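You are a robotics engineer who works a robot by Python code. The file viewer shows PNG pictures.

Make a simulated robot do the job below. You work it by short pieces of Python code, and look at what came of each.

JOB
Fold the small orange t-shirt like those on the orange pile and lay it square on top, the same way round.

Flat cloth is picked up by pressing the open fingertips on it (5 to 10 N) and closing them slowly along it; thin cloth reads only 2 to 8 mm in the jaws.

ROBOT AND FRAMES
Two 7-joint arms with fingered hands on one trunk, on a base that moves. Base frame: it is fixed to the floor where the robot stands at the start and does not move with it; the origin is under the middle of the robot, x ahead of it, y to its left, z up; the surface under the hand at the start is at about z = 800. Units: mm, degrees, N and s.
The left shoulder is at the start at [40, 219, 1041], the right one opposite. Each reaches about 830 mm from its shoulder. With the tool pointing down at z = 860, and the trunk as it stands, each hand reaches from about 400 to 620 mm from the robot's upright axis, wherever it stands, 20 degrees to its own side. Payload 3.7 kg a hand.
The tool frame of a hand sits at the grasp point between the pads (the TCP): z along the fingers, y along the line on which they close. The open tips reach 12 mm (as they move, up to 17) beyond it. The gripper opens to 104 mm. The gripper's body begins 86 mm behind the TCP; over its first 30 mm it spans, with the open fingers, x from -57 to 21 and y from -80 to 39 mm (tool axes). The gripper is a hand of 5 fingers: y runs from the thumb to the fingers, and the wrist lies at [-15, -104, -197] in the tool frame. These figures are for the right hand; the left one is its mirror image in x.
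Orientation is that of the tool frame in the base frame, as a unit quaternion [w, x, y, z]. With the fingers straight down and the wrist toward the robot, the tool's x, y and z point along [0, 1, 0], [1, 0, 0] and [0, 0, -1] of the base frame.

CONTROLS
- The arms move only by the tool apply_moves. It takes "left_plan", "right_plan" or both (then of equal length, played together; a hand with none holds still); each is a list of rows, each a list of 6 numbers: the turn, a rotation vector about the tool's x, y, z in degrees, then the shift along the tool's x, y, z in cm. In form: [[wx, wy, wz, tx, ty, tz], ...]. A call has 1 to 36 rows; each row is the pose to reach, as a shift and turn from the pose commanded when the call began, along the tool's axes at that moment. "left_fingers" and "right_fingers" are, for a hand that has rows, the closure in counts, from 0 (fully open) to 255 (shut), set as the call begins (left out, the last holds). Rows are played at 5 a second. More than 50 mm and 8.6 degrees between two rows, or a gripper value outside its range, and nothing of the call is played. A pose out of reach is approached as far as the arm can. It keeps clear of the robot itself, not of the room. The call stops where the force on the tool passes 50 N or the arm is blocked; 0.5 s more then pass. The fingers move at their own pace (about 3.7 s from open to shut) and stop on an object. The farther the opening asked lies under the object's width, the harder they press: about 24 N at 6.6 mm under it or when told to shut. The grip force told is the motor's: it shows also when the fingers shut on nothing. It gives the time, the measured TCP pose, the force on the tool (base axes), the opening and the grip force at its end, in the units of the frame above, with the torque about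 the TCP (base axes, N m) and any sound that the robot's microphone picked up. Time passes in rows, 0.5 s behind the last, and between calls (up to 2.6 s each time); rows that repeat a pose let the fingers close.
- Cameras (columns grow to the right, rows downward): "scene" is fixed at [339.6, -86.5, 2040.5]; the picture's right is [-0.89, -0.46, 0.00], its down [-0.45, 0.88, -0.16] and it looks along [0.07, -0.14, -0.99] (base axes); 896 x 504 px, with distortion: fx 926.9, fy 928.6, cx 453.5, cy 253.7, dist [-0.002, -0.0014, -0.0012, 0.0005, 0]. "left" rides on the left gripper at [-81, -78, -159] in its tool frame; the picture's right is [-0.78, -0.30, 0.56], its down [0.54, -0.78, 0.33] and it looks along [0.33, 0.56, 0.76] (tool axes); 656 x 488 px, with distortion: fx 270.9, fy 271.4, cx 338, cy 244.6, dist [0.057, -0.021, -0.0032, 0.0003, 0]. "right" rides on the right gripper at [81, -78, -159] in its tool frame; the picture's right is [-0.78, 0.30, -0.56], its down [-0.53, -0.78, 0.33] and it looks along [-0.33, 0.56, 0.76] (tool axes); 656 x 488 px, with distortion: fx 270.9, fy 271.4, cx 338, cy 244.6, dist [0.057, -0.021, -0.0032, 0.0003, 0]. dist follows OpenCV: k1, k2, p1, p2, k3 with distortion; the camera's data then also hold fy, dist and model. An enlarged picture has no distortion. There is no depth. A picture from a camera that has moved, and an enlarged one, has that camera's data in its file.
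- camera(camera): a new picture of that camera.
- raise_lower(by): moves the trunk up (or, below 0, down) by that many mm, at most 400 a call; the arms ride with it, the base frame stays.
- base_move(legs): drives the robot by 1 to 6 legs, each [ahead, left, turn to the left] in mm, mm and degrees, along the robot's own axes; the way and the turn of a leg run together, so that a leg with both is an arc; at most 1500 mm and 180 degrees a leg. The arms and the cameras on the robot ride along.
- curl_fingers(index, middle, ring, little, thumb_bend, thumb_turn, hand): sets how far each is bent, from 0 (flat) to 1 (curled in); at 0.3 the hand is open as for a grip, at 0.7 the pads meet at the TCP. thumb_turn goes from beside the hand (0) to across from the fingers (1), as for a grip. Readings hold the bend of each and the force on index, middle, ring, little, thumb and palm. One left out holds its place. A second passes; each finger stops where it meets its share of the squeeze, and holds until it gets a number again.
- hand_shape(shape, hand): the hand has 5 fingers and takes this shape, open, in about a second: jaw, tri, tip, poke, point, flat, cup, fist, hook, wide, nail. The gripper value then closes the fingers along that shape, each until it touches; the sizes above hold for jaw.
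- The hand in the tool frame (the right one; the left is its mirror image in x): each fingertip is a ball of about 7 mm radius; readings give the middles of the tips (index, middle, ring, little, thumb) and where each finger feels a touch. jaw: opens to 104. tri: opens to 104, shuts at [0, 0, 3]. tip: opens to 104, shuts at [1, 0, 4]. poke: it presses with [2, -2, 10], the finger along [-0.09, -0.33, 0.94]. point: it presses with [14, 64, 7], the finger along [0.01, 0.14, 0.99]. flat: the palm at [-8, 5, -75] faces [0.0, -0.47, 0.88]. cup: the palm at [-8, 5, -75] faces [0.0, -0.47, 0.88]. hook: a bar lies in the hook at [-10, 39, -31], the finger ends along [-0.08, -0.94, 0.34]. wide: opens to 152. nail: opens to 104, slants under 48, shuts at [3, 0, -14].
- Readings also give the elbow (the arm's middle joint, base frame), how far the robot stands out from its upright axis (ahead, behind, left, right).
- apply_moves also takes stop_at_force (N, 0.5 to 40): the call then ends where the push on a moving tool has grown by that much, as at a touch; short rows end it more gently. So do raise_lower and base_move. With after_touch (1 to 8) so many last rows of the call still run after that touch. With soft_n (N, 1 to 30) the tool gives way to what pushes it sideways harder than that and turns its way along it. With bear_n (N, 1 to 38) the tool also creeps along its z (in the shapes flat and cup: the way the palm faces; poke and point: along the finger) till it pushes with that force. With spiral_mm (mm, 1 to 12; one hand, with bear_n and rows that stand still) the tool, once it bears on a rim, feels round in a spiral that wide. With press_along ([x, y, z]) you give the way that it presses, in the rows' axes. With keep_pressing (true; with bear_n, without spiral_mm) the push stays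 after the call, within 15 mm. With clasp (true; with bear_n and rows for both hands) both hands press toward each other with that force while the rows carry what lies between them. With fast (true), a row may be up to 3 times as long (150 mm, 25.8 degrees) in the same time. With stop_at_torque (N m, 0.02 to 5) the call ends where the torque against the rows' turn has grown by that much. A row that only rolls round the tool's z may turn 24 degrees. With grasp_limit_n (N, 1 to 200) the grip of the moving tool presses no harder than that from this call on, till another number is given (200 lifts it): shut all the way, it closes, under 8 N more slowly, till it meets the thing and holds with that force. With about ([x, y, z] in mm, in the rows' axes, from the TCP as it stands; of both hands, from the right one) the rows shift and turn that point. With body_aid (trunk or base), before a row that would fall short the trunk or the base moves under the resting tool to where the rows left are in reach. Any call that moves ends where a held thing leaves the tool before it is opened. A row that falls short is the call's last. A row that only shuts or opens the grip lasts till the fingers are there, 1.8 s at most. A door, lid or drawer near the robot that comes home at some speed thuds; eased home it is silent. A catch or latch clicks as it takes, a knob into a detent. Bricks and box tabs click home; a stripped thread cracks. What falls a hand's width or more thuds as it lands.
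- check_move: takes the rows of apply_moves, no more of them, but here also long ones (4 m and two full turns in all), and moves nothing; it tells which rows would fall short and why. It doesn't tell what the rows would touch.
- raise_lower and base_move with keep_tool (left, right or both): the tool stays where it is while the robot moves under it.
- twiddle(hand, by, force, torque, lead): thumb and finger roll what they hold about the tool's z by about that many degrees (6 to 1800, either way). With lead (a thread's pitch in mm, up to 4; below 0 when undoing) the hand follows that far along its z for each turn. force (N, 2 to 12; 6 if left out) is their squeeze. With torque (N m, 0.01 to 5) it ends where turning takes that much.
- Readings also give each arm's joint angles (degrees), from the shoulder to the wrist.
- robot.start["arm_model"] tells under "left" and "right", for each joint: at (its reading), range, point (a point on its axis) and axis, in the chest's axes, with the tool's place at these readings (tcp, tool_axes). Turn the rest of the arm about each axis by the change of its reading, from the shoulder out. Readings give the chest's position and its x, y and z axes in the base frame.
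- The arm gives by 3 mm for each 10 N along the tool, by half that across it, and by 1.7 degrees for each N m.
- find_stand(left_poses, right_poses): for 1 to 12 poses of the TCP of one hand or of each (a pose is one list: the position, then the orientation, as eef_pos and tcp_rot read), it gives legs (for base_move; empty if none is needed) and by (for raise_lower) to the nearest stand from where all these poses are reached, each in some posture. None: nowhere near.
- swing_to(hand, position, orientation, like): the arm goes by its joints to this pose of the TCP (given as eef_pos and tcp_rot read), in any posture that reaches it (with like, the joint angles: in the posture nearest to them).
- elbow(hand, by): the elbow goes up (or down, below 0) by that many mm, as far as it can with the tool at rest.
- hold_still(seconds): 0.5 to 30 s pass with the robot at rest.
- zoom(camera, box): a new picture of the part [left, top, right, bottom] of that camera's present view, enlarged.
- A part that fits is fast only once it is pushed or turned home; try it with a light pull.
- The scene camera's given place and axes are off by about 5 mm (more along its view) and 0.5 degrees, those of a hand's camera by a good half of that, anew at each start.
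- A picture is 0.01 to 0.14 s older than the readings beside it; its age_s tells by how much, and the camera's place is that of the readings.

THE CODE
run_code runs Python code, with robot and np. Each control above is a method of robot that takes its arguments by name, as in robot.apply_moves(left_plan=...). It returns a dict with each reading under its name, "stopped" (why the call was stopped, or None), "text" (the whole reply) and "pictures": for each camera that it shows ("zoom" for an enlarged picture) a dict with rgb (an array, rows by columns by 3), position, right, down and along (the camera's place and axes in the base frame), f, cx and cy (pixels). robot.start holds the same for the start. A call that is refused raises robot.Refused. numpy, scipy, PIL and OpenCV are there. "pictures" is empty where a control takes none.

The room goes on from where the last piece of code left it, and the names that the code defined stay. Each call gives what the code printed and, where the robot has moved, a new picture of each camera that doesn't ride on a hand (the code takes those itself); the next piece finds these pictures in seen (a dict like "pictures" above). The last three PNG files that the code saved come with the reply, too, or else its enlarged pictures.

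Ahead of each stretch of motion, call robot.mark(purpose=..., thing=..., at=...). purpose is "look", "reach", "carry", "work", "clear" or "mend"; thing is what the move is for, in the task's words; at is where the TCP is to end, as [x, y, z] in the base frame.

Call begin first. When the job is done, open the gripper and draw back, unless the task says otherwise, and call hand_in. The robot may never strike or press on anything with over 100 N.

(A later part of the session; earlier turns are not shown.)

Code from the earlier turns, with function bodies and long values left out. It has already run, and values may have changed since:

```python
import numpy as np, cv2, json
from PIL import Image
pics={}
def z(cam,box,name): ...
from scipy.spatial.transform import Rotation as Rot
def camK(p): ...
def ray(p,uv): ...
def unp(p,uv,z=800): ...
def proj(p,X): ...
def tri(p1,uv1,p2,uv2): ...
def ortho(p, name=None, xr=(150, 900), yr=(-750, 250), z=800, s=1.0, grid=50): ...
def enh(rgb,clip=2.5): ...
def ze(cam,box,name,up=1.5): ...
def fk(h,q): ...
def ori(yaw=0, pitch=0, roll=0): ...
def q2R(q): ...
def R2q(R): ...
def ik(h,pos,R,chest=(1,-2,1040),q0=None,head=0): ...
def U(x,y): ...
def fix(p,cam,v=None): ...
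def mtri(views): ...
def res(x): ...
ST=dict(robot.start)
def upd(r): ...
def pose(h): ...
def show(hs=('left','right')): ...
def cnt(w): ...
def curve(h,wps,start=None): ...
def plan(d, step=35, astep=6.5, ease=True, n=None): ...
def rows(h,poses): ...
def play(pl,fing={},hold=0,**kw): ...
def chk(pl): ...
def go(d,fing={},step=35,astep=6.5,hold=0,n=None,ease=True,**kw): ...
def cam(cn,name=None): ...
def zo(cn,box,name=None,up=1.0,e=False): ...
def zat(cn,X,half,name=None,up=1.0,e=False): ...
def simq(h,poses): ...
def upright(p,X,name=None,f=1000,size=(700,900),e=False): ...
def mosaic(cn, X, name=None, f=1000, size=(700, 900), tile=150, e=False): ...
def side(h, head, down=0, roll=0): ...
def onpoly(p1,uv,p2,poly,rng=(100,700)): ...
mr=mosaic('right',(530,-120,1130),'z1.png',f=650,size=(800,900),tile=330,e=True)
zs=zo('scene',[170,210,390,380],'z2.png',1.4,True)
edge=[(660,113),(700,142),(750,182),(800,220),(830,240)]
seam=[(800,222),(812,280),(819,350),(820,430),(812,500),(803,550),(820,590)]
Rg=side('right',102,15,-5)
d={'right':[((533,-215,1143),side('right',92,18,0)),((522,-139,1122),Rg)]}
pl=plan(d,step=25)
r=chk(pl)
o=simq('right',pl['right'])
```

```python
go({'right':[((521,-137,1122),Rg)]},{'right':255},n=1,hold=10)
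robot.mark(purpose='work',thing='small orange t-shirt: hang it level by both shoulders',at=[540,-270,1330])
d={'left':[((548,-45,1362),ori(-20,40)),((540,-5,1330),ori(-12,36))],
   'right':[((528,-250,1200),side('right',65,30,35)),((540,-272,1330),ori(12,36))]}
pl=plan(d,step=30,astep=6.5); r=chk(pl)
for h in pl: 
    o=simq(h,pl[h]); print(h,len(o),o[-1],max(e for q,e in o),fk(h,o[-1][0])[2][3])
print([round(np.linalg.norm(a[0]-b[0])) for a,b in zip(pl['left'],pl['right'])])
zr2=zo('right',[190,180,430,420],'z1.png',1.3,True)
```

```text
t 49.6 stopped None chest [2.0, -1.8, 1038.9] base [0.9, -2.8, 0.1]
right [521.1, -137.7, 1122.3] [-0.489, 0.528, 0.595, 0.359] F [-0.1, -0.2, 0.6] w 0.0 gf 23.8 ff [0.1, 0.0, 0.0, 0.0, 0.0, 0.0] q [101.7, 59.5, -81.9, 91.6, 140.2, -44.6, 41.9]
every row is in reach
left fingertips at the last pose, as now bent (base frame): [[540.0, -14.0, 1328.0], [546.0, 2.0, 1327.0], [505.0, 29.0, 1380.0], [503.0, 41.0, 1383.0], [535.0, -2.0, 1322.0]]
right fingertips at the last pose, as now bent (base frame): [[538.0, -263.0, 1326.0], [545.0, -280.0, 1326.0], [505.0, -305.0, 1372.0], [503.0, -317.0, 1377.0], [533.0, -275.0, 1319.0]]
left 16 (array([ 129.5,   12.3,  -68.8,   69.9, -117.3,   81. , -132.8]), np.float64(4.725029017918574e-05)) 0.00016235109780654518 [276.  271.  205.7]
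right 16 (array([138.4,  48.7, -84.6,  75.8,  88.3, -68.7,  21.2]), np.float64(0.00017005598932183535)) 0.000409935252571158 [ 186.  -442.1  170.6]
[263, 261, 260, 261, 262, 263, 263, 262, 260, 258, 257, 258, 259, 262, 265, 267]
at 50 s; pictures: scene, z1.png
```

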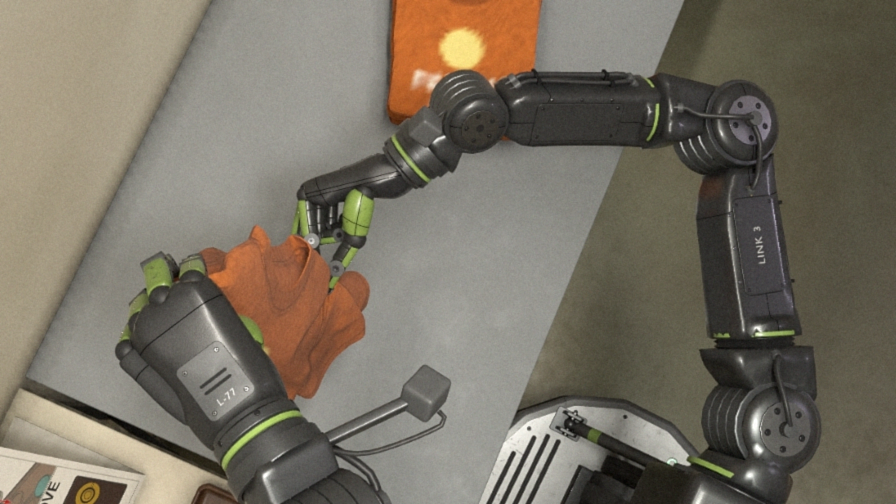

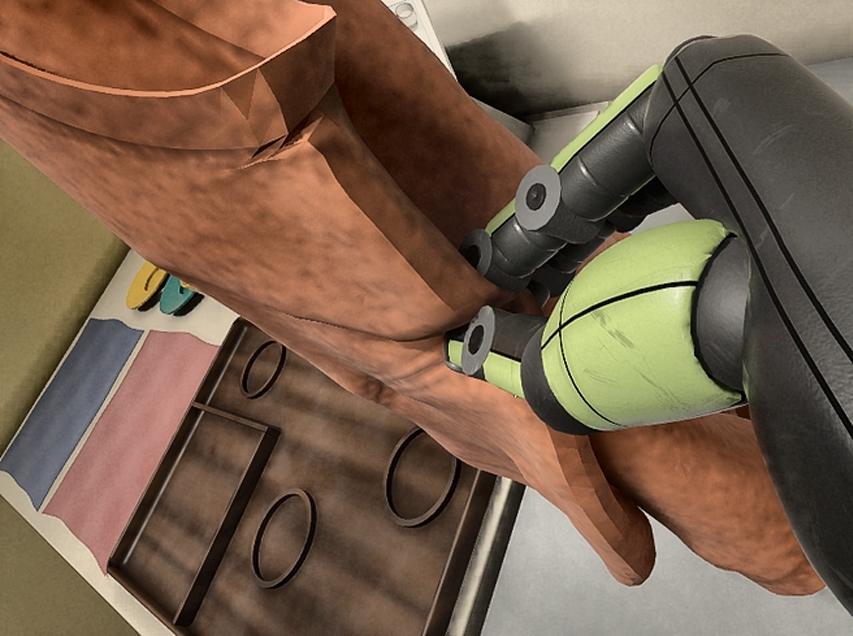

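```python
print(tri(fix(pics['scene'],'scene'),(570,421),fix(pics['right'],'right'),(12,413)))
ps=fix(pics['scene'],'scene')
zb_=tri(ps,(570,421),fix(pics['right'],'right'),(12,413))[0][2]
print(unp(ps,[(515,412),(570,395),(630,402),(690,440),(482,500)],zb_-20))
print('table front',unp(ps,[(683,5),(520,400),(481,500)],800))
def tilt(yaw,lx=0,ly=0):
    # tool with closing direction at yaw; fingers lean toward +x by lx and toward +y by ly
    return Rot.from_rotvec(np.radians([ly,-lx,0])).as_matrix()@ori(yaw)
qn={'left':[112,30,-80,90,-100,80,-140],'right':[120,55,-105,100,80,-70,45]}
for dz in(0,100,180):
    ch=(0,0,1040+dz); print('trunk',dz)
    print(' start',[(x,round(ik('right',(x,-135,1230),ori(10,45),ch,qn['right'])[1])) for x in(740,770,800,830)])
    for yw,pt in((10,0),(30,0),(10,20),(30,20),(20,35)):
        print(' end',yw,pt,[(x,round(ik('right',(x,-135,815),ori(yw,pt),ch,qn['right'])[1])) for x in(280,310,340,370,400)])
    for yw,lx in((90,30),(65,30),(65,20)):
        print(' far',yw,lx,[(x,round(ik('right',(x,-30,805),tilt(yw,lx),ch,qn['right'])[1])) for x in(700,730,760,790)])
    for yw,lx in((90,0),(65,0)):
        print(' near',yw,lx,[(x,y,round(ik('right',(x,y,805),tilt(yw,lx),ch,qn['right'])[1])) for x in(300,350,400) for y in(220,-40)])
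```

```text
(array([ 137.8, -164.1,  298.1]), np.float64(0.5912605593225312))
[[ 234.8 -133.3  278.1]
 [ 156.6 -208.2  278.1]
 [  50.5 -247.3  278.1]
 [ -78.9 -234.4  278.1]
 [ 218.4   37.7  278.1]]
table front [[ 304.7 -736.5  800. ]
 [ 267.  -136.9  800. ]
 [ 255.6    1.   800. ]]
trunk 0
 start [(740, 0), (770, 0), (800, 0), (830, 24)]
 end 10 0 [(280, 72), (310, 49), (340, 24), (370, 0), (400, 0)]
 end 30 0 [(280, 63), (310, 39), (340, 14), (370, 0), (400, 0)]
 end 10 20 [(280, 117), (310, 96), (340, 71), (370, 45), (400, 19)]
 end 30 20 [(280, 95), (310, 73), (340, 49), (370, 25), (400, 0)]
 end 20 35 [(280, 87), (310, 76), (340, 61), (370, 41), (400, 18)]
 far 90 30 [(700, 0), (730, 2), (760, 27), (790, 53)]
 far 65 30 [(700, 0), (730, 0), (760, 0), (790, 23)]
 far 65 20 [(700, 0), (730, 0), (760, 19), (790, 45)]
 near 90 0 [(300, 220, 0), (300, -40, 0), (350, 220, 0), (350, -40, 0), (400, 220, 0), (400, -40, 0)]
 near 65 0 [(300, 220, 0), (300, -40, 0), (350, 220, 0), (350, -40, 0), (400, 220, 0), (400, -40, 0)]
trunk 100
 start [(740, 0), (770, 0), (800, 0), (830, 0)]
 end 10 0 [(280, 39), (310, 17), (340, 0), (370, 0), (400, 0)]
 end 30 0 [(280, 31), (310, 8), (340, 0), (370, 0), (400, 0)]
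 end 10 20 [(280, 38), (310, 25), (340, 9), (370, 0), (400, 0)]
 end 30 20 [(280, 29), (310, 14), (340, 0), (370, 0), (400, 0)]
 end 20 35 [(280, 5), (310, 0), (340, 0), (370, 0), (400, 0)]
 far 90 30 [(700, 0), (730, 17), (760, 42), (790, 68)]
 far 65 30 [(700, 0), (730, 0), (760, 16), (790, 42)]
 far 65 20 [(700, 0), (730, 10), (760, 35), (790, 61)]
 near 90 0 [(300, 220, 0), (300, -40, 0), (350, 220, 0), (350, -40, 0), (400, 220, 0), (400, -40, 0)]
 near 65 0 [(300, 220, 0), (300, -40, 0), (350, 220, 0), (350, -40, 0), (400, 220, 0), (400, -40, 0)]
trunk 180
 start [(740, 0), (770, 0), (800, 0), (830, 0)]
 end 10 0 [(280, 0), (310, 0), (340, 0), (370, 0), (400, 0)]
 end 30 0 [(280, 0), (310, 0), (340, 0), (370, 0), (400, 0)]
 end 10 20 [(280, 0), (310, 0), (340, 0), (370, 0), (400, 0)]
 end 30 20 [(280, 0), (310, 0), (340, 0), (370, 0), (400, 0)]
 end 20 35 [(280, 0), (310, 0), (340, 0), (370, 0), (400, 0)]
 far 90 30 [(700, 15), (730, 40), (760, 64), (790, 89)]
 far 65 30 [(700, 0), (730, 17), (760, 42), (790, 68)]
 far 65 20 [(700, 8), (730, 33), (760, 58), (790, 83)]
 near 90 0 [(300, 220, 0), (300, -40, 0), (350, 220, 0), (350, -40, 0), (400, 220, 0), (400, -40, 0)]
 near 65 0 [(300, 220, 0), (300, -40, 0), (350, 220, 0), (350, -40, 0), (400, 220, 0), (400, -40, 0)]
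at 50 s; pictures: none, as the robot has not moved
```

```python
robot.mark(purpose='carry',thing='small orange t-shirt: hang it level over the free part of the table',at=[620,-272,1340])
upd(robot.raise_lower(by=160)); show()
upd(robot.base_move(legs=[[0,-135,0]])); show()
pL,_=pose('left'); pR,_=pose('right')
d={'left':[((585,-95,1460),ori(-20,40)),((620,-5,1340),ori(-12,38))],
   'right':[((560,-300,1300),side('right',65,30,35)),((620,-272,1340),ori(12,38))]}
pl=plan(d,step=30,astep=6.5); r=chk(pl)
print([round(np.linalg.norm(a[0]-b[0])) for a,b in zip(pl['left'],pl['right'])])
```

```text
t 52.7 stopped None chest [3.3, -2.2, 1200.4] base [0.9, -2.8, 0.1]
left [555.8, -86.2, 1540.2] [0.3, 0.789, 0.5, 0.191] F [-0.3, -0.5, -1.2] w 0.0 gf 24.0 ff [0.1, 0.0, 0.0, 0.0, 0.1, 0.1] q [130.4, 1.1, -63.1, 50.9, -114.8, 67.3, -147.0]
right [521.6, -138.2, 1281.5] [-0.489, 0.527, 0.594, 0.36] F [0.1, 0.1, 0.6] w 0.0 gf 24.0 ff [0.1, 0.1, 0.1, 0.1, 0.1, 0.0] q [101.0, 59.8, -81.3, 92.2, 139.9, -44.2, 41.9]
t 54.8 stopped None chest [3.3, -145.7, 1200.7] base [1.4, -142.6, 0.1]
left [555.8, -228.1, 1540.3] [0.301, 0.788, 0.5, 0.194] F [-0.5, -0.1, -1.3] w 0.0 gf 23.7 ff [0.1, 0.0, 0.1, 0.1, 0.1, 0.0] q [130.2, 1.4, -63.2, 51.6, -115.1, 67.1, -146.7]
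right [521.7, -280.3, 1281.9] [-0.489, 0.527, 0.594, 0.36] F [0.0, -0.3, 0.4] w 0.0 gf 24.2 ff [0.0, 0.1, 0.0, 0.0, 0.1, 0.1] q [101.1, 59.7, -81.3, 92.2, 139.8, -44.2, 42.1]
every row is in reach
left fingertips at the last pose, as now bent (base frame): [[620.0, -13.0, 1338.0], [626.0, 3.0, 1337.0], [583.0, 31.0, 1389.0], [581.0, 42.0, 1392.0], [615.0, -1.0, 1332.0]]
right fingertips at the last pose, as now bent (base frame): [[619.0, -262.0, 1337.0], [626.0, -279.0, 1337.0], [583.0, -304.0, 1389.0], [581.0, -317.0, 1391.0], [614.0, -273.0, 1330.0]]
[264, 261, 259, 259, 259, 259, 260, 262, 262, 263, 264, 264, 265, 266, 266, 267]
at 55 s; pictures: scene
```

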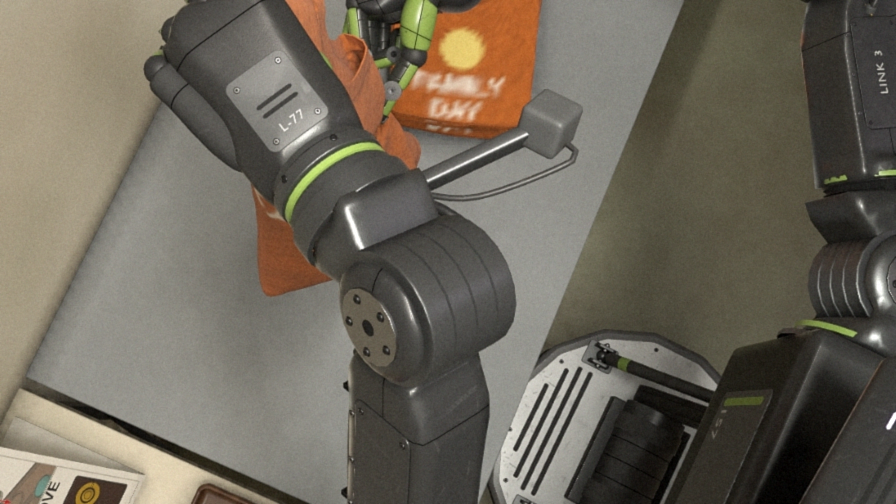

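```python
go(d,step=30,astep=6.5,hold=4)
pl_=cam('left','l.png'); pr=cam('right','r.png')
```

```text
t 61.6 stopped None chest [3.5, -142.2, 1201.1] base [1.4, -142.5, 0.1]
left [620.0, -2.4, 1339.7] [0.255, 0.736, 0.593, 0.205] F [0.3, -2.5, -0.8] w 0.0 gf 23.8 ff [0.0, 0.0, 0.0, 0.0, 0.0, 0.0] q [107.0, 40.0, -69.6, 94.2, -126.3, 64.5, -133.5]
right [619.9, -268.6, 1340.3] [0.204, 0.593, 0.735, 0.256] F [-0.1, 1.7, -0.5] w 0.0 gf 23.8 ff [0.1, 0.0, 0.0, 0.1, 0.0, 0.1] q [129.1, 39.9, -101.0, 94.1, 62.2, -49.9, 59.7]
at 62 s; pictures: scene, l.png, r.png
```

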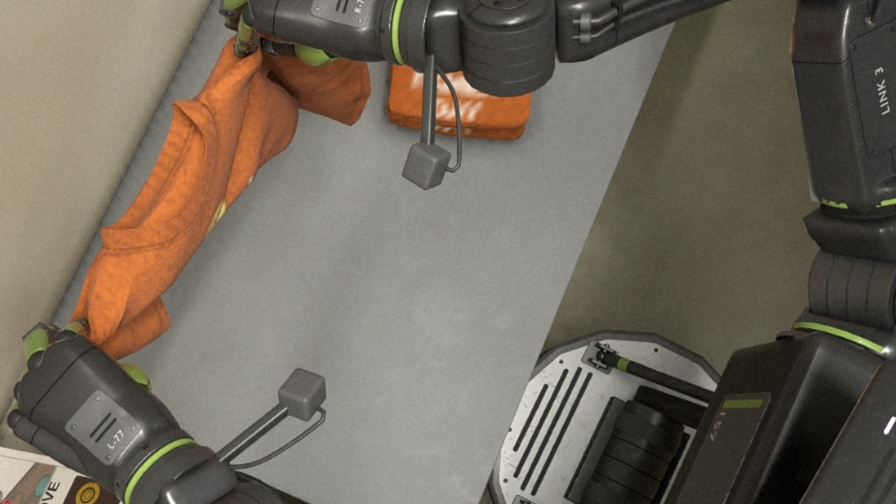

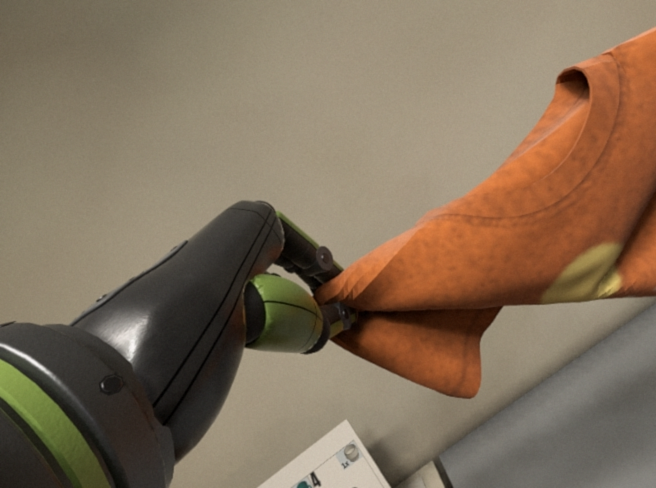

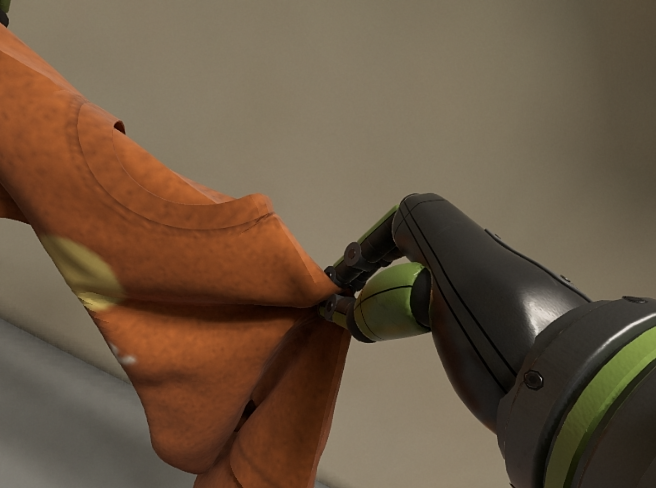

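```python
zs=zo('scene',[130,0,430,220],'z1.png',1.4,True)
zr2=zo('right',[60,220,400,488],'z2.png',1.5,True)
zl2=zo('left',[316,180,656,440],'z3.png',1.5,True)
```

```text
at 64 s; pictures: z1.png, z2.png, z3.png
```

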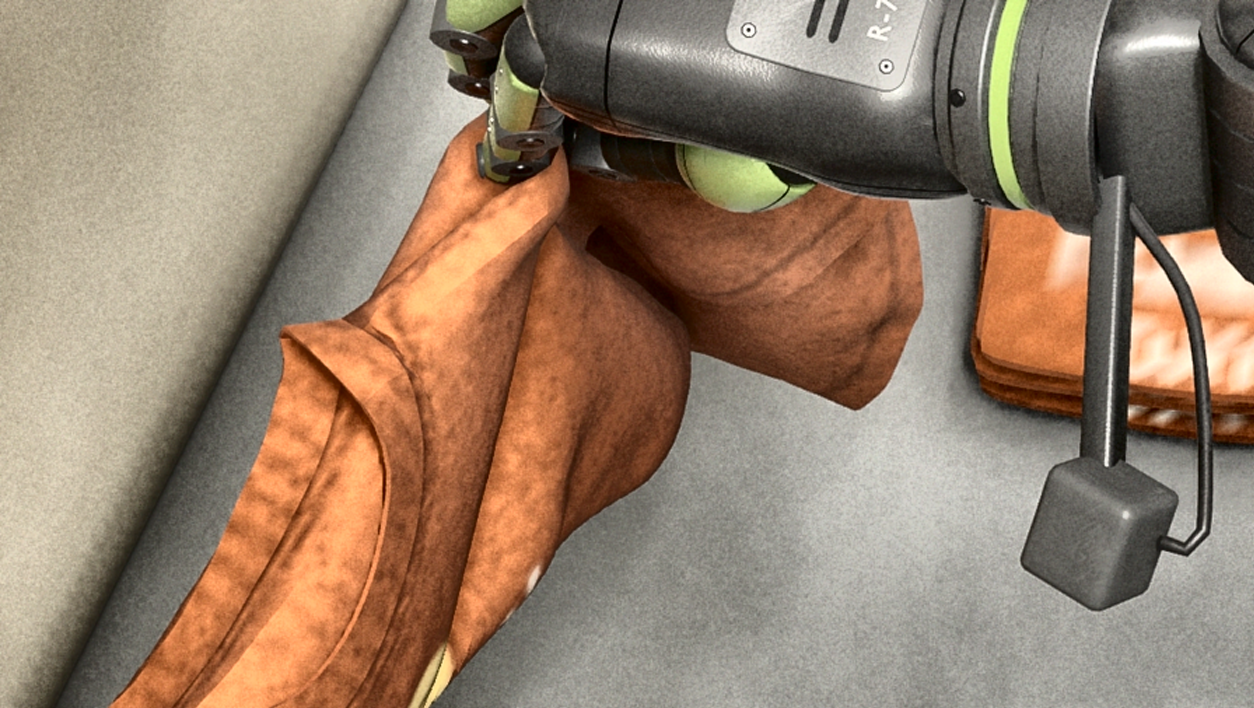

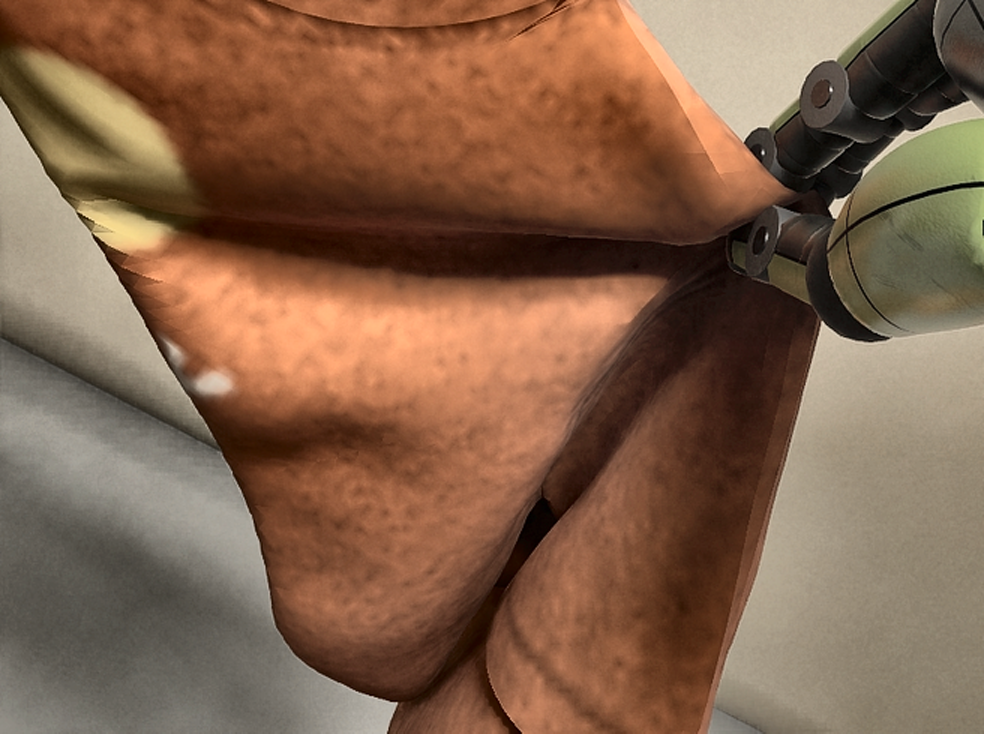

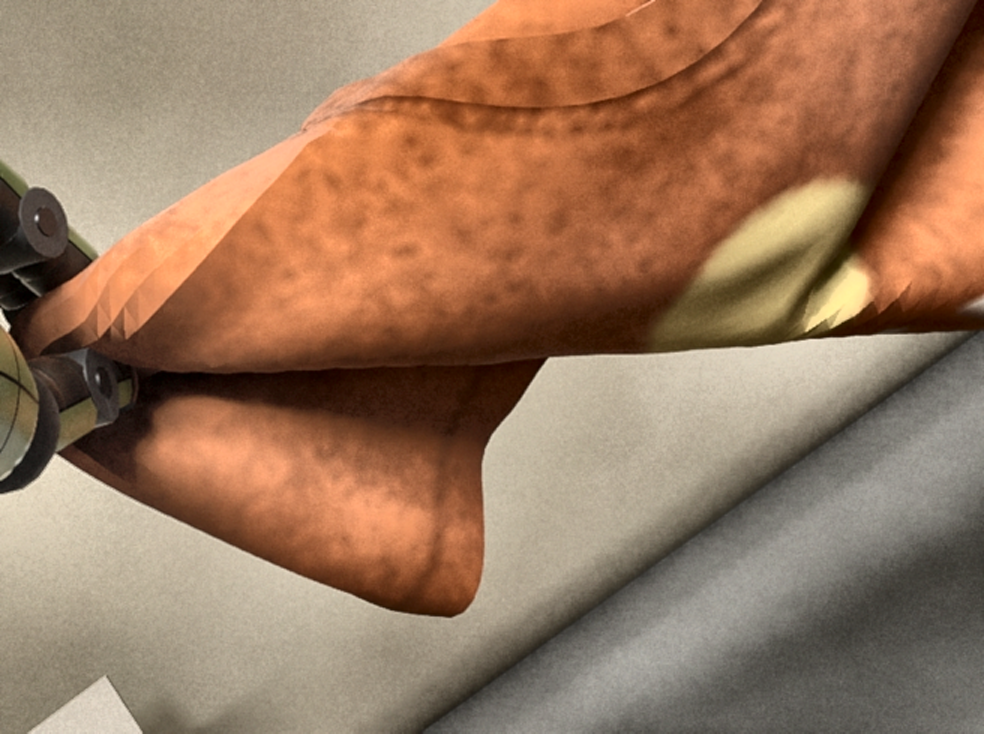

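```python
robot.mark(purpose='mend',thing='small orange t-shirt: free the body fold caught in the right pinch',at=[595,-175,1165])
d={'left':[((612,-25,1380),ori(-26,40)),((605,-45,1410),ori(-40,42))],
   'right':[((600,-235,1235),side('right',62,32,38)),((575,-150,1180),side('right',100,18,0))]}
pl=plan(d,step=30,astep=6.8); r=chk(pl)
print([round(np.linalg.norm(a[0]-b[0])) for a,b in zip(pl['left'],pl['right'])])
if r['text'].startswith('every'):
    go(d,step=30,astep=6.8)
    Rg=side('right',104,18,0)
    p,R=pose('right')
    play({'right':[(p,R)]*3+plan({'right':[((583,-190,1170),Rg)]},step=12,ease=False)['right']},{'right':cnt(36)},hold=8); show()
pr=cam('right','r.png')
zs=zo('scene',[130,220,380,400],'z2.png',1.4,True)
```

```text
every row is in reach
left fingertips at the last pose, as now bent (base frame): [[601.0, -55.0, 1408.0], [614.0, -43.0, 1408.0], [586.0, 3.0, 1456.0], [590.0, 14.0, 1459.0], [603.0, -42.0, 1403.0]]
right fingertips at the last pose, as now bent (base frame): [[573.0, -147.0, 1187.0], [577.0, -151.0, 1169.0], [583.0, -222.0, 1176.0], [583.0, -231.0, 1166.0], [565.0, -151.0, 1177.0]]
[264, 261, 258, 256, 255, 255, 255, 256, 256, 256, 255, 255, 255, 255, 255]
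t 67.7 stopped None chest [4.0, -142.3, 1200.9] base [1.4, -142.5, 0.1]
left [605.4, -46.0, 1409.7] [0.322, 0.845, 0.399, 0.15] F [-0.5, -0.4, -0.5] w 0.0 gf 24.3 ff [0.0, 0.0, 0.0, 0.1, 0.0, 0.1] q [107.2, 35.4, -59.2, 77.4, -93.7, 54.2, -171.6]
right [576.3, -152.7, 1178.5] [-0.449, 0.523, 0.618, 0.378] F [-0.2, -0.1, 0.0] w 0.0 gf 24.2 ff [0.0, 0.0, 0.0, 0.0, 0.0, 0.0] q [89.7, 42.4, -84.6, 89.5, 124.8, -24.1, 42.6]
t 71.5 stopped None chest [4.0, -142.4, 1200.9] base [1.4, -142.5, 0.1]
left [605.3, -46.3, 1409.7] [0.322, 0.846, 0.398, 0.15] F [-0.4, -0.1, -0.4] w 0.0 gf 24.0 ff [0.0, 0.0, 0.0, 0.0, 0.0, 0.0] q [107.2, 35.4, -59.2, 77.4, -93.7, 54.2, -171.6]
right [581.9, -190.7, 1170.7] [-0.464, 0.498, 0.638, 0.361] F [-0.1, -0.1, 0.0] w 35.5 gf 0.0 ff [0.0, 0.1, 0.1, 0.0, 0.1, 0.0] q [82.2, 43.3, -74.1, 82.5, 132.4, -36.6, 28.2]
at 72 s; pictures: scene, r.png, z2.png
```

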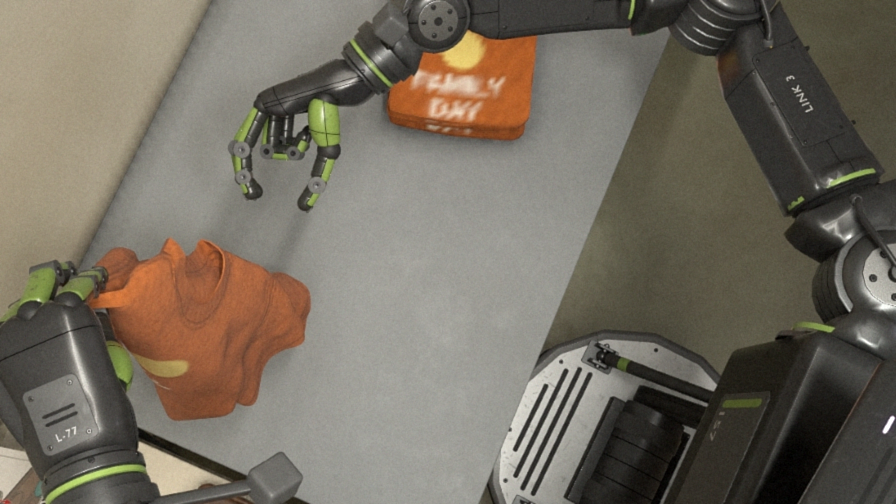

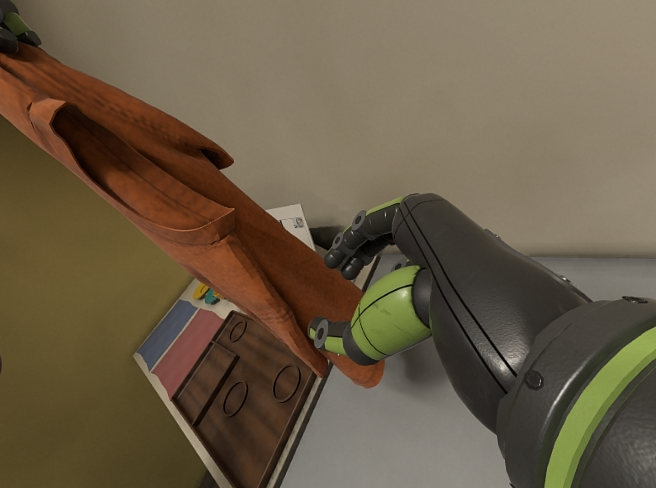

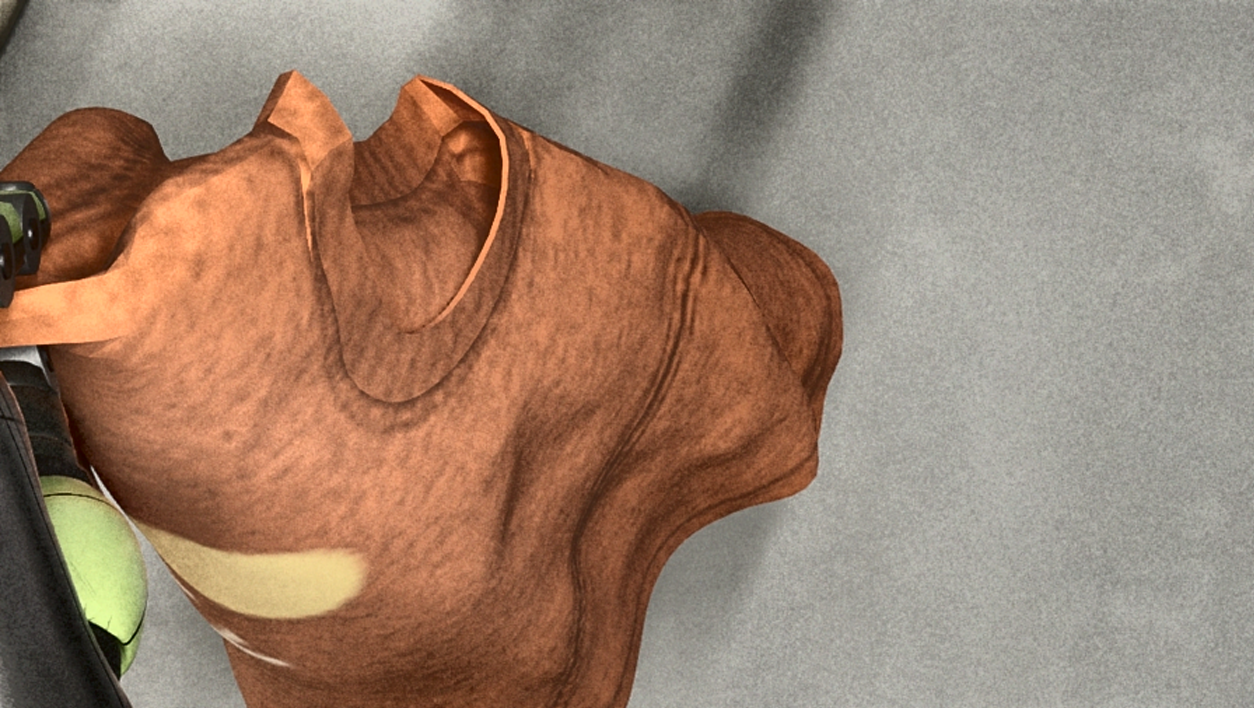

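```python
mr=mosaic('right',(575,-100,1170),'z1.png',f=1100,size=(800,900),tile=200,e=True)
zs=zo('scene',[180,220,330,330],'z2.png',1.2,True)
```

```text
at 75 s; pictures: z1.png, z2.png
```

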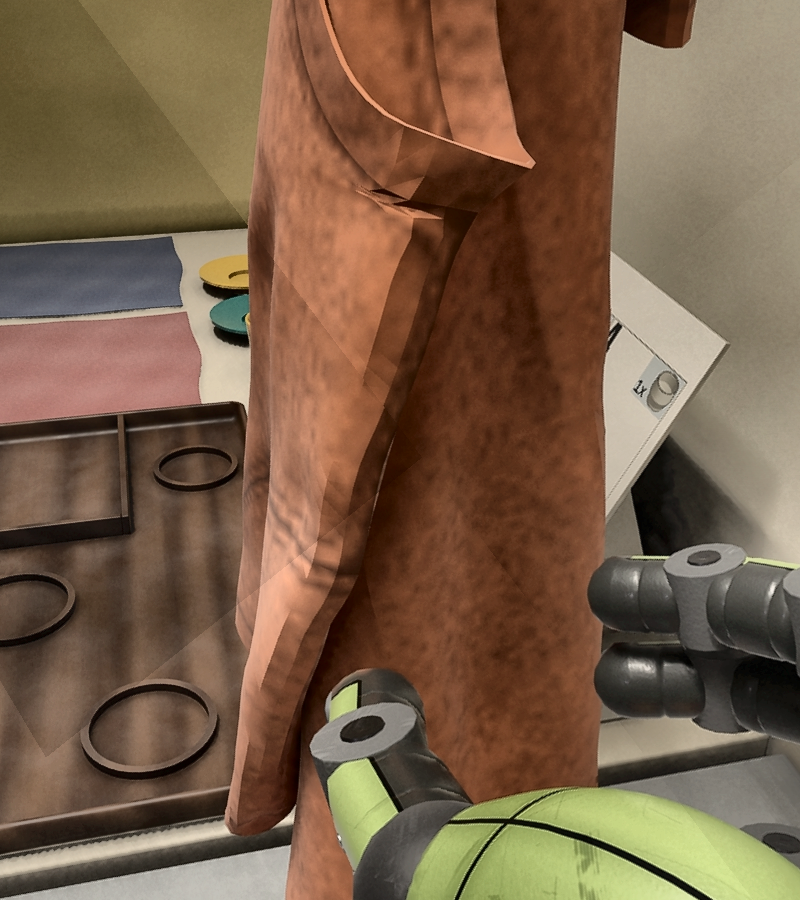

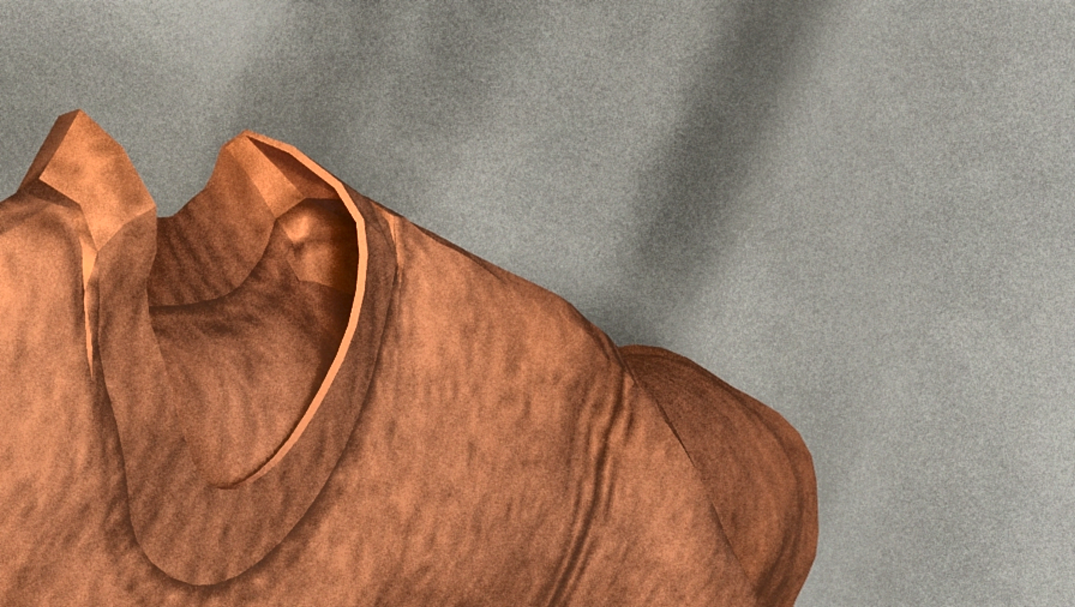

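```python
show()
edge=[(385,210),(440,240),(500,272),(560,298),(610,342),(640,385),(680,445)]
for uv in [(440,230),(400,370),(360,480),(335,545),(325,575),(300,640)]:
    print(uv,onpoly(mr,uv,zs,edge))
print('seam end',tri(mr,(322,572),zs,(625,378)))
seam=[(622,375),(605,420),(600,480),(585,540),(562,600)]
for uv in [(305,548),(290,520),(275,500),(262,480)]:
    print(uv,onpoly(mr,uv,zs,seam))
print('collar',tri(mr,(534,165),zs,(246,132)), tri(mr,(403,124),zs,(360,220)))
# back side of the shoulder on the right camera's rays
for uv in [(375,500),(362,560),(395,440)]:
    t,v=ray(mr,uv); print(uv,[ (t+v[0]*(y-t[1])/v[0][1]).round() for y in(-120,-100,-80,-60)])
```

```text
t 71.5 stopped None chest [4.0, -142.4, 1200.9] base [1.4, -142.5, 0.1]
left [605.3, -46.3, 1409.7] [0.322, 0.846, 0.398, 0.15] F [-0.4, -0.1, -0.4] w 0.0 gf 24.0 ff [0.0, 0.0, 0.0, 0.0, 0.0, 0.0] q [107.2, 35.4, -59.2, 77.4, -93.7, 54.2, -171.6]
right [581.9, -190.7, 1170.7] [-0.464, 0.498, 0.638, 0.361] F [-0.1, -0.1, 0.0] w 35.5 gf 0.0 ff [0.0, 0.1, 0.1, 0.0, 0.1, 0.0] q [82.2, 43.3, -74.1, 82.5, 132.4, -36.6, 28.2]
(440, 230) (array([ 581. , -114.5, 1229.8]), np.float64(19.5), array([369.4, 198.4]))
(400, 370) (array([ 572.5, -114.8, 1198.4]), np.float64(0.9), array([461.1, 250.4]))
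(360, 480) (array([ 562.9, -115.9, 1171.8]), np.float64(0.4), array([548.4, 293.1]))
(335, 545) (array([ 556.7, -114.7, 1153.7]), np.float64(0.9), array([597.8, 330. ]))
(325, 575) (array([ 554.2, -113.1, 1144.2]), np.float64(0.4), array([616.8, 351.9]))
(300, 640) (array([ 547.6, -107.2, 1120.5]), np.float64(0.6), array([659.1, 414.5]))
seam end (array([ 552.5, -109.6, 1142.3]), np.float64(2.66051538513385))
(305, 548) (array([ 550. , -108.5, 1149.5]), np.float64(0.1), array([619.4, 381.9]))
(290, 520) (array([ 547.2,  -98.5, 1151.7]), np.float64(0.5), array([603.4, 437.8]))
(275, 500) (array([ 544. ,  -92.6, 1154.4]), np.float64(0.5), array([600.2, 474.5]))
(262, 480) (array([ 541.3,  -84.2, 1155.7]), np.float64(0.1), array([589.1, 523.9]))
collar (array([ 600.2, -114.7, 1242.5]), np.float64(0.6737385667000282)) (array([ 574.1, -110.2, 1250.9]), np.float64(0.4917126131222179))
(375, 500) [array([ 566., -120., 1169.]), array([ 569., -100., 1156.]), array([ 571.,  -80., 1144.]), array([ 574.,  -60., 1132.])]
(362, 560) [array([ 562., -120., 1152.]), array([ 565., -100., 1139.]), array([ 568.,  -80., 1125.]), array([ 570.,  -60., 1111.])]
(395, 440) [array([ 570., -120., 1184.]), array([ 574., -100., 1173.]), array([ 577.,  -80., 1162.]), array([ 580.,  -60., 1151.])]
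at 75 s; pictures: none, as the robot has not moved
```

```python
robot.mark(purpose='reach',thing='other shoulder of the small orange t-shirt, alone',at=[553,-102,1150])
mr1=mosaic('right',(575,-100,1160),None,f=1100,size=(700,700),tile=330)
Rg=side('right',108,15,-12)
go({'right':[((562,-135,1156),Rg)]},{'right':cnt(26)},step=20,hold=2)
mr2=mosaic('right',(575,-100,1160),None,f=1100,size=(700,700),tile=330)
Image.fromarray(np.hstack([enh(mr1['rgb']),enh(mr2['rgb'])])).save('z1.png')
def stereo(p1,p2,pts,rng=(120,400),w=22):
    g1=cv2.cvtColor(p1['rgb'],cv2.COLOR_RGB2GRAY).astype(np.float32); g2=cv2.cvtColor(p2['rgb'],cv2.COLOR_RGB2GRAY).astype(np.float32)
    hp=lambda g: cv2.GaussianBlur(g,(0,0),2)-cv2.GaussianBlur(g,(0,0),9)
    g1=hp(g1);g2=hp(g2); out=[]
    for u,v in pts:
        uu,vv=np.meshgrid(np.arange(u-w,u+w+1,2),np.arange(v-w,v+w+1,2)); t,vs=ray(p1,np.c_[uu.ravel(),vv.ravel()])
        a=g1[vv,uu].ravel(); a=(a-a.mean())/a.std(); best=(-1,None); vc=vs[len(vs)//2]
        for s in np.arange(*rng,2):
            q0=proj(p2,t+vs*(s/(vs@vc))[:,None]).astype(np.float32)
            for du in(-3,0,3):
              for dv in(-3,0,3):
                b_=cv2.remap(g2,(q0[:,0]+du).reshape(uu.shape),(q0[:,1]+dv).reshape(uu.shape),cv2.INTER_LINEAR).ravel()
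                c_=(a*(b_-b_.mean())).mean()/(b_.std()+1e-6)
                if c_>best[0]: best=(c_,t+vc*s)
        print((u,v),round(float(best[0]),2),best[1])
stereo(mr1,mr2,[(u,v) for v in(250,330,410) for u in(250,370,420,470)])
```

```text
t 76.8 stopped None chest [4.0, -142.2, 1200.7] base [1.4, -142.5, 0.1]
right [562.8, -134.7, 1155.8] [-0.526, 0.531, 0.591, 0.304] F [-0.2, 0.0, 0.3] w 25.3 gf 0.1 ff [0.1, 0.0, 0.0, 0.1, 0.0, 0.0] q [87.8, 38.7, -83.7, 84.9, 130.9, -33.1, 43.8]
(250, 250) 0.71 [ 552.3  -84.9 1182.4]
(370, 250) 0.77 [ 578.9 -105.  1189.6]
(420, 250) 0.91 [ 593.7  -93.3 1183. ]
(470, 250) 0.85 [ 608.7  -85.9 1178.3]
(250, 330) 0.9 [ 551.4  -83.5 1158.8]
(370, 330) 0.88 [ 579.8 -101.5 1166.1]
(420, 330) 0.85 [ 595.2  -90.4 1158.5]
(470, 330) 0.79 [ 609.8  -86.9 1155.2]
(250, 410) 0.73 [ 549.6  -94.2 1141. ]
(370, 410) 0.26 [ 564.4 -182.  1196.9]
(420, 410) 0.35 [ 570.7 -191.8 1202.6]
(470, 410) 0.37 [ 577.9 -195.2 1204.1]
at 77 s; pictures: scene, z1.png
```

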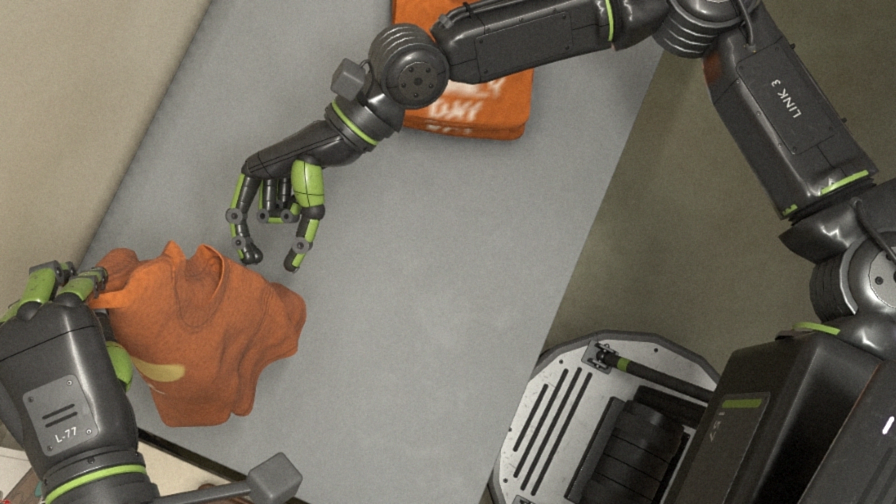

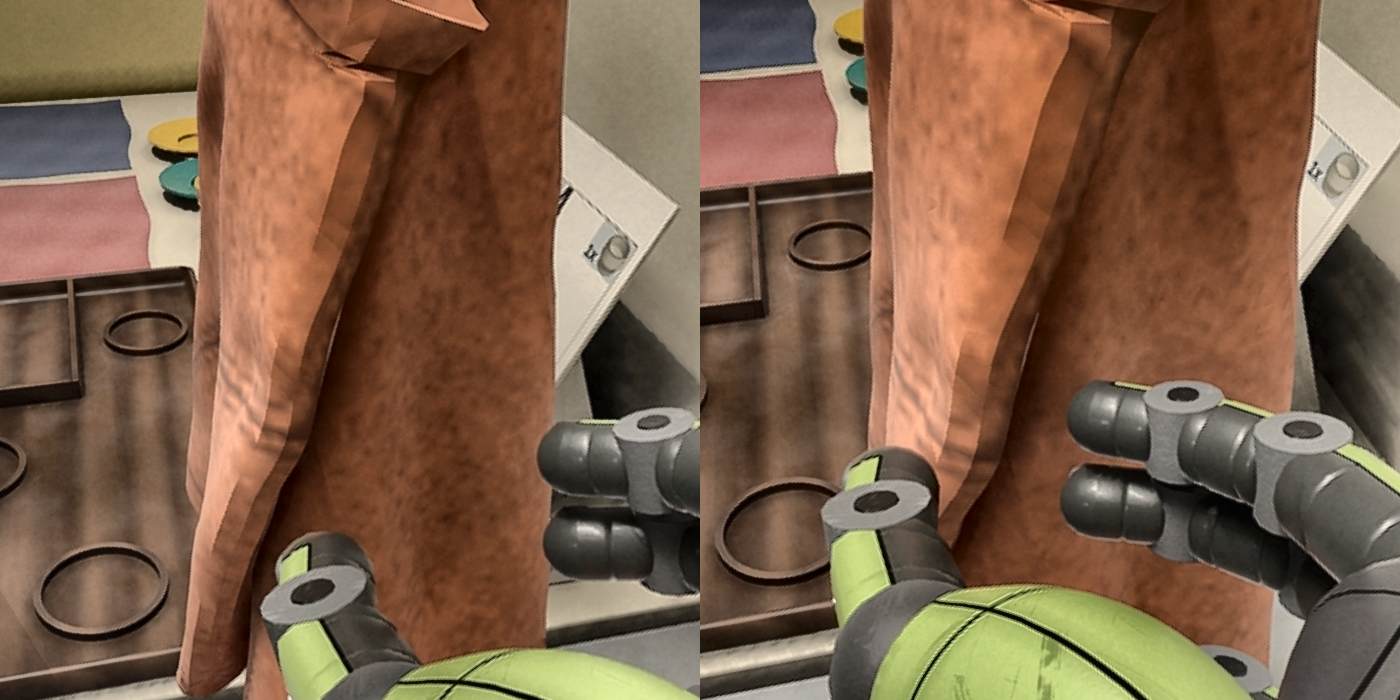

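```python
zs=zo('scene',[200,220,320,320],'z2.png',1.0,True)
zr2=zat('right',(556,-112,1148),60,'z1.png',1.3,True)
p,R=pose('right'); tips=p+np.array(ST['right_fingertips'])@R.T
print(tips); print(proj(zs,tips)); print(proj(zr2,tips))
```

```text
[[ 581.3 -123.6 1158.6]
 [ 579.6 -127.7 1143.2]
 [ 569.6 -195.5 1148.2]
 [ 568.7 -204.4 1139.4]
 [ 541.5 -136.9 1158.8]]
[[ 382.3  199.6]
 [ 417.5  197.5]
 [ 625.6  -90.8]
 [ 659.  -118.5]
 [ 599.2  231.1]]
[[ 517.4   89.3]
 [ 628.4  161.1]
 [1132.5  371.7]
 [1277.6  439.5]
 [ 458.   481.9]]
at 77 s; pictures: z2.png, z1.png
```

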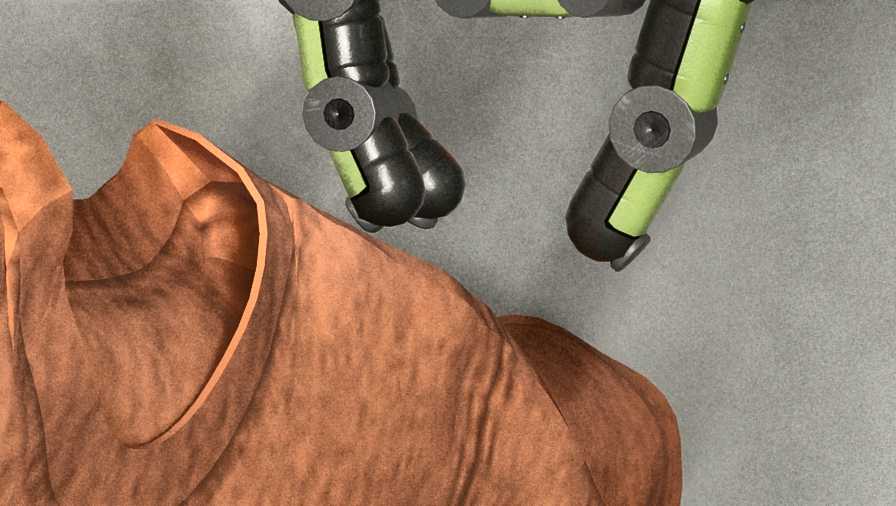

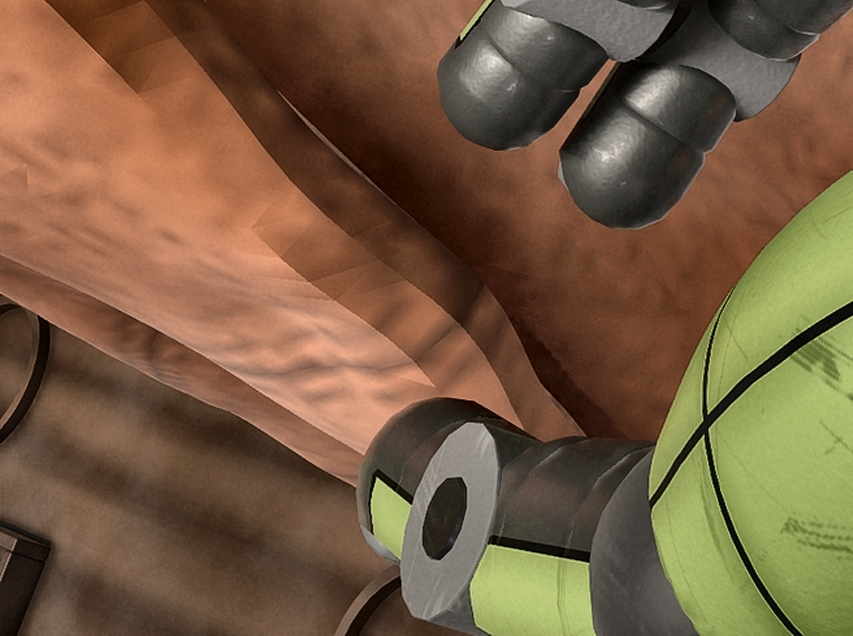

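```python
S,e=tri(zs,(517,348),zr2,(452,318)); print(S,e)
w1=S+np.array([-1,-3,5]); w2=S+np.array([-15,2,6]); w3=S+np.array([-22,11,5])
print(w1,w2,w3)
go({'right':[(w1,Rg),(w2,Rg),(w3,Rg)]},step=8,hold=2)
zs=zo('scene',[200,220,320,320],'z2.png',1.0,True)
zr2=zat('right',w3,70,'z1.png',1.3,True)
```

```text
[ 553.3 -110.2 1141.9] 8.969024760809772
[ 552.3 -113.2 1146.9] [ 538.3 -108.2 1147.9] [ 531.3  -99.2 1146.9]
t 78.8 stopped None chest [4.0, -142.1, 1200.7] base [1.4, -142.5, 0.1]
right [531.2, -99.0, 1147.0] [-0.53, 0.529, 0.589, 0.305] F [0.0, 0.1, 0.1] w 25.3 gf 0.1 ff [0.0, 0.0, 0.1, 0.0, 0.0, 0.0] q [90.0, 38.1, -89.1, 93.2, 125.1, -24.3, 53.0]
at 79 s; pictures: scene, z2.png, z1.png
```

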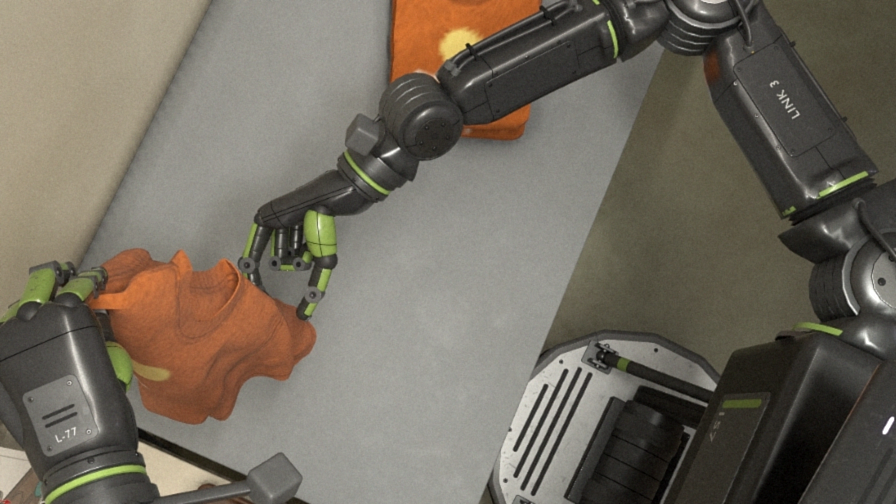

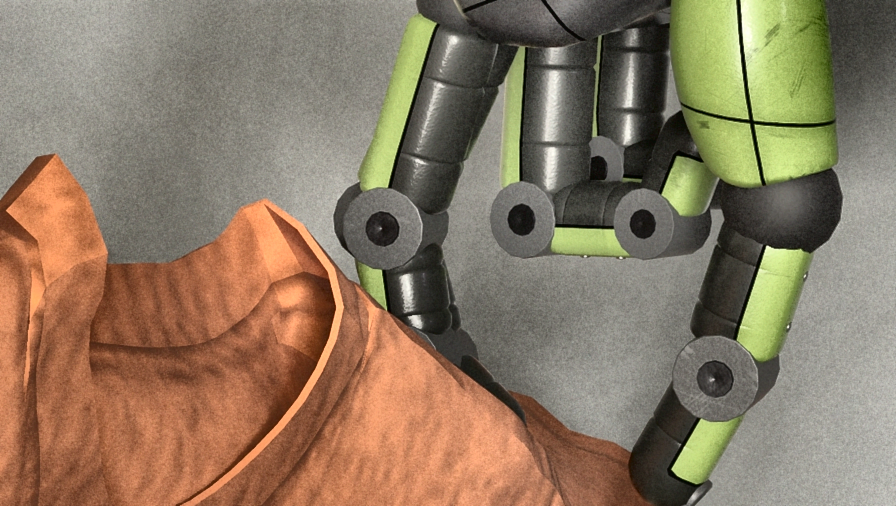

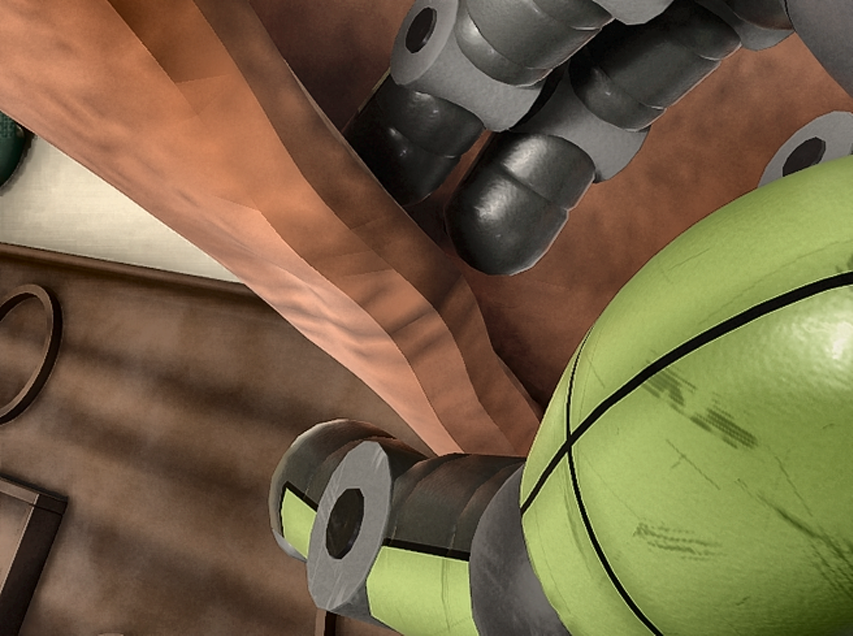

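```python
p,R=pose('right'); tips=p+np.array(ST['right_fingertips'])@R.T
print(proj(zs,tips[[0,1,4]]))
edge=[(380,305),(430,342),(480,388),(525,425),(545,470),(560,505)]
for uv in [(230,70),(300,150),(370,225),(440,298),(490,390)]:
    X,e,q=onpoly(zr2,uv,zs,edge); print(uv,X,e,q,'tool',R.T@(X-p))
```

```text
[[447.  446.4]
 [481.  440.7]
 [663.7 477.7]]
(230, 70) [ 545.1 -101.2 1188.1] 0.7 [460.6 371. ] tool [ 39.9   4.3 -16.5]
(300, 150) [ 541.5  -99.9 1174.8] 0.7 [489.  394.6] tool [ 27.3   3.9 -10.9]
(370, 225) [ 538.   -98.5 1160.4] 0.4 [516.6 418.5] tool [13.7  3.9 -5. ]
(440, 298) [ 534.8  -94.2 1142. ] 0.4 [539.  456.7] tool [-2.8  5.6  4.6]
(490, 390) [ 527.8  -88.  1121.8] 15.8 [574.3 511.6] tool [-20.9   4.7  17.5]
at 79 s; pictures: none, as the robot has not moved
```

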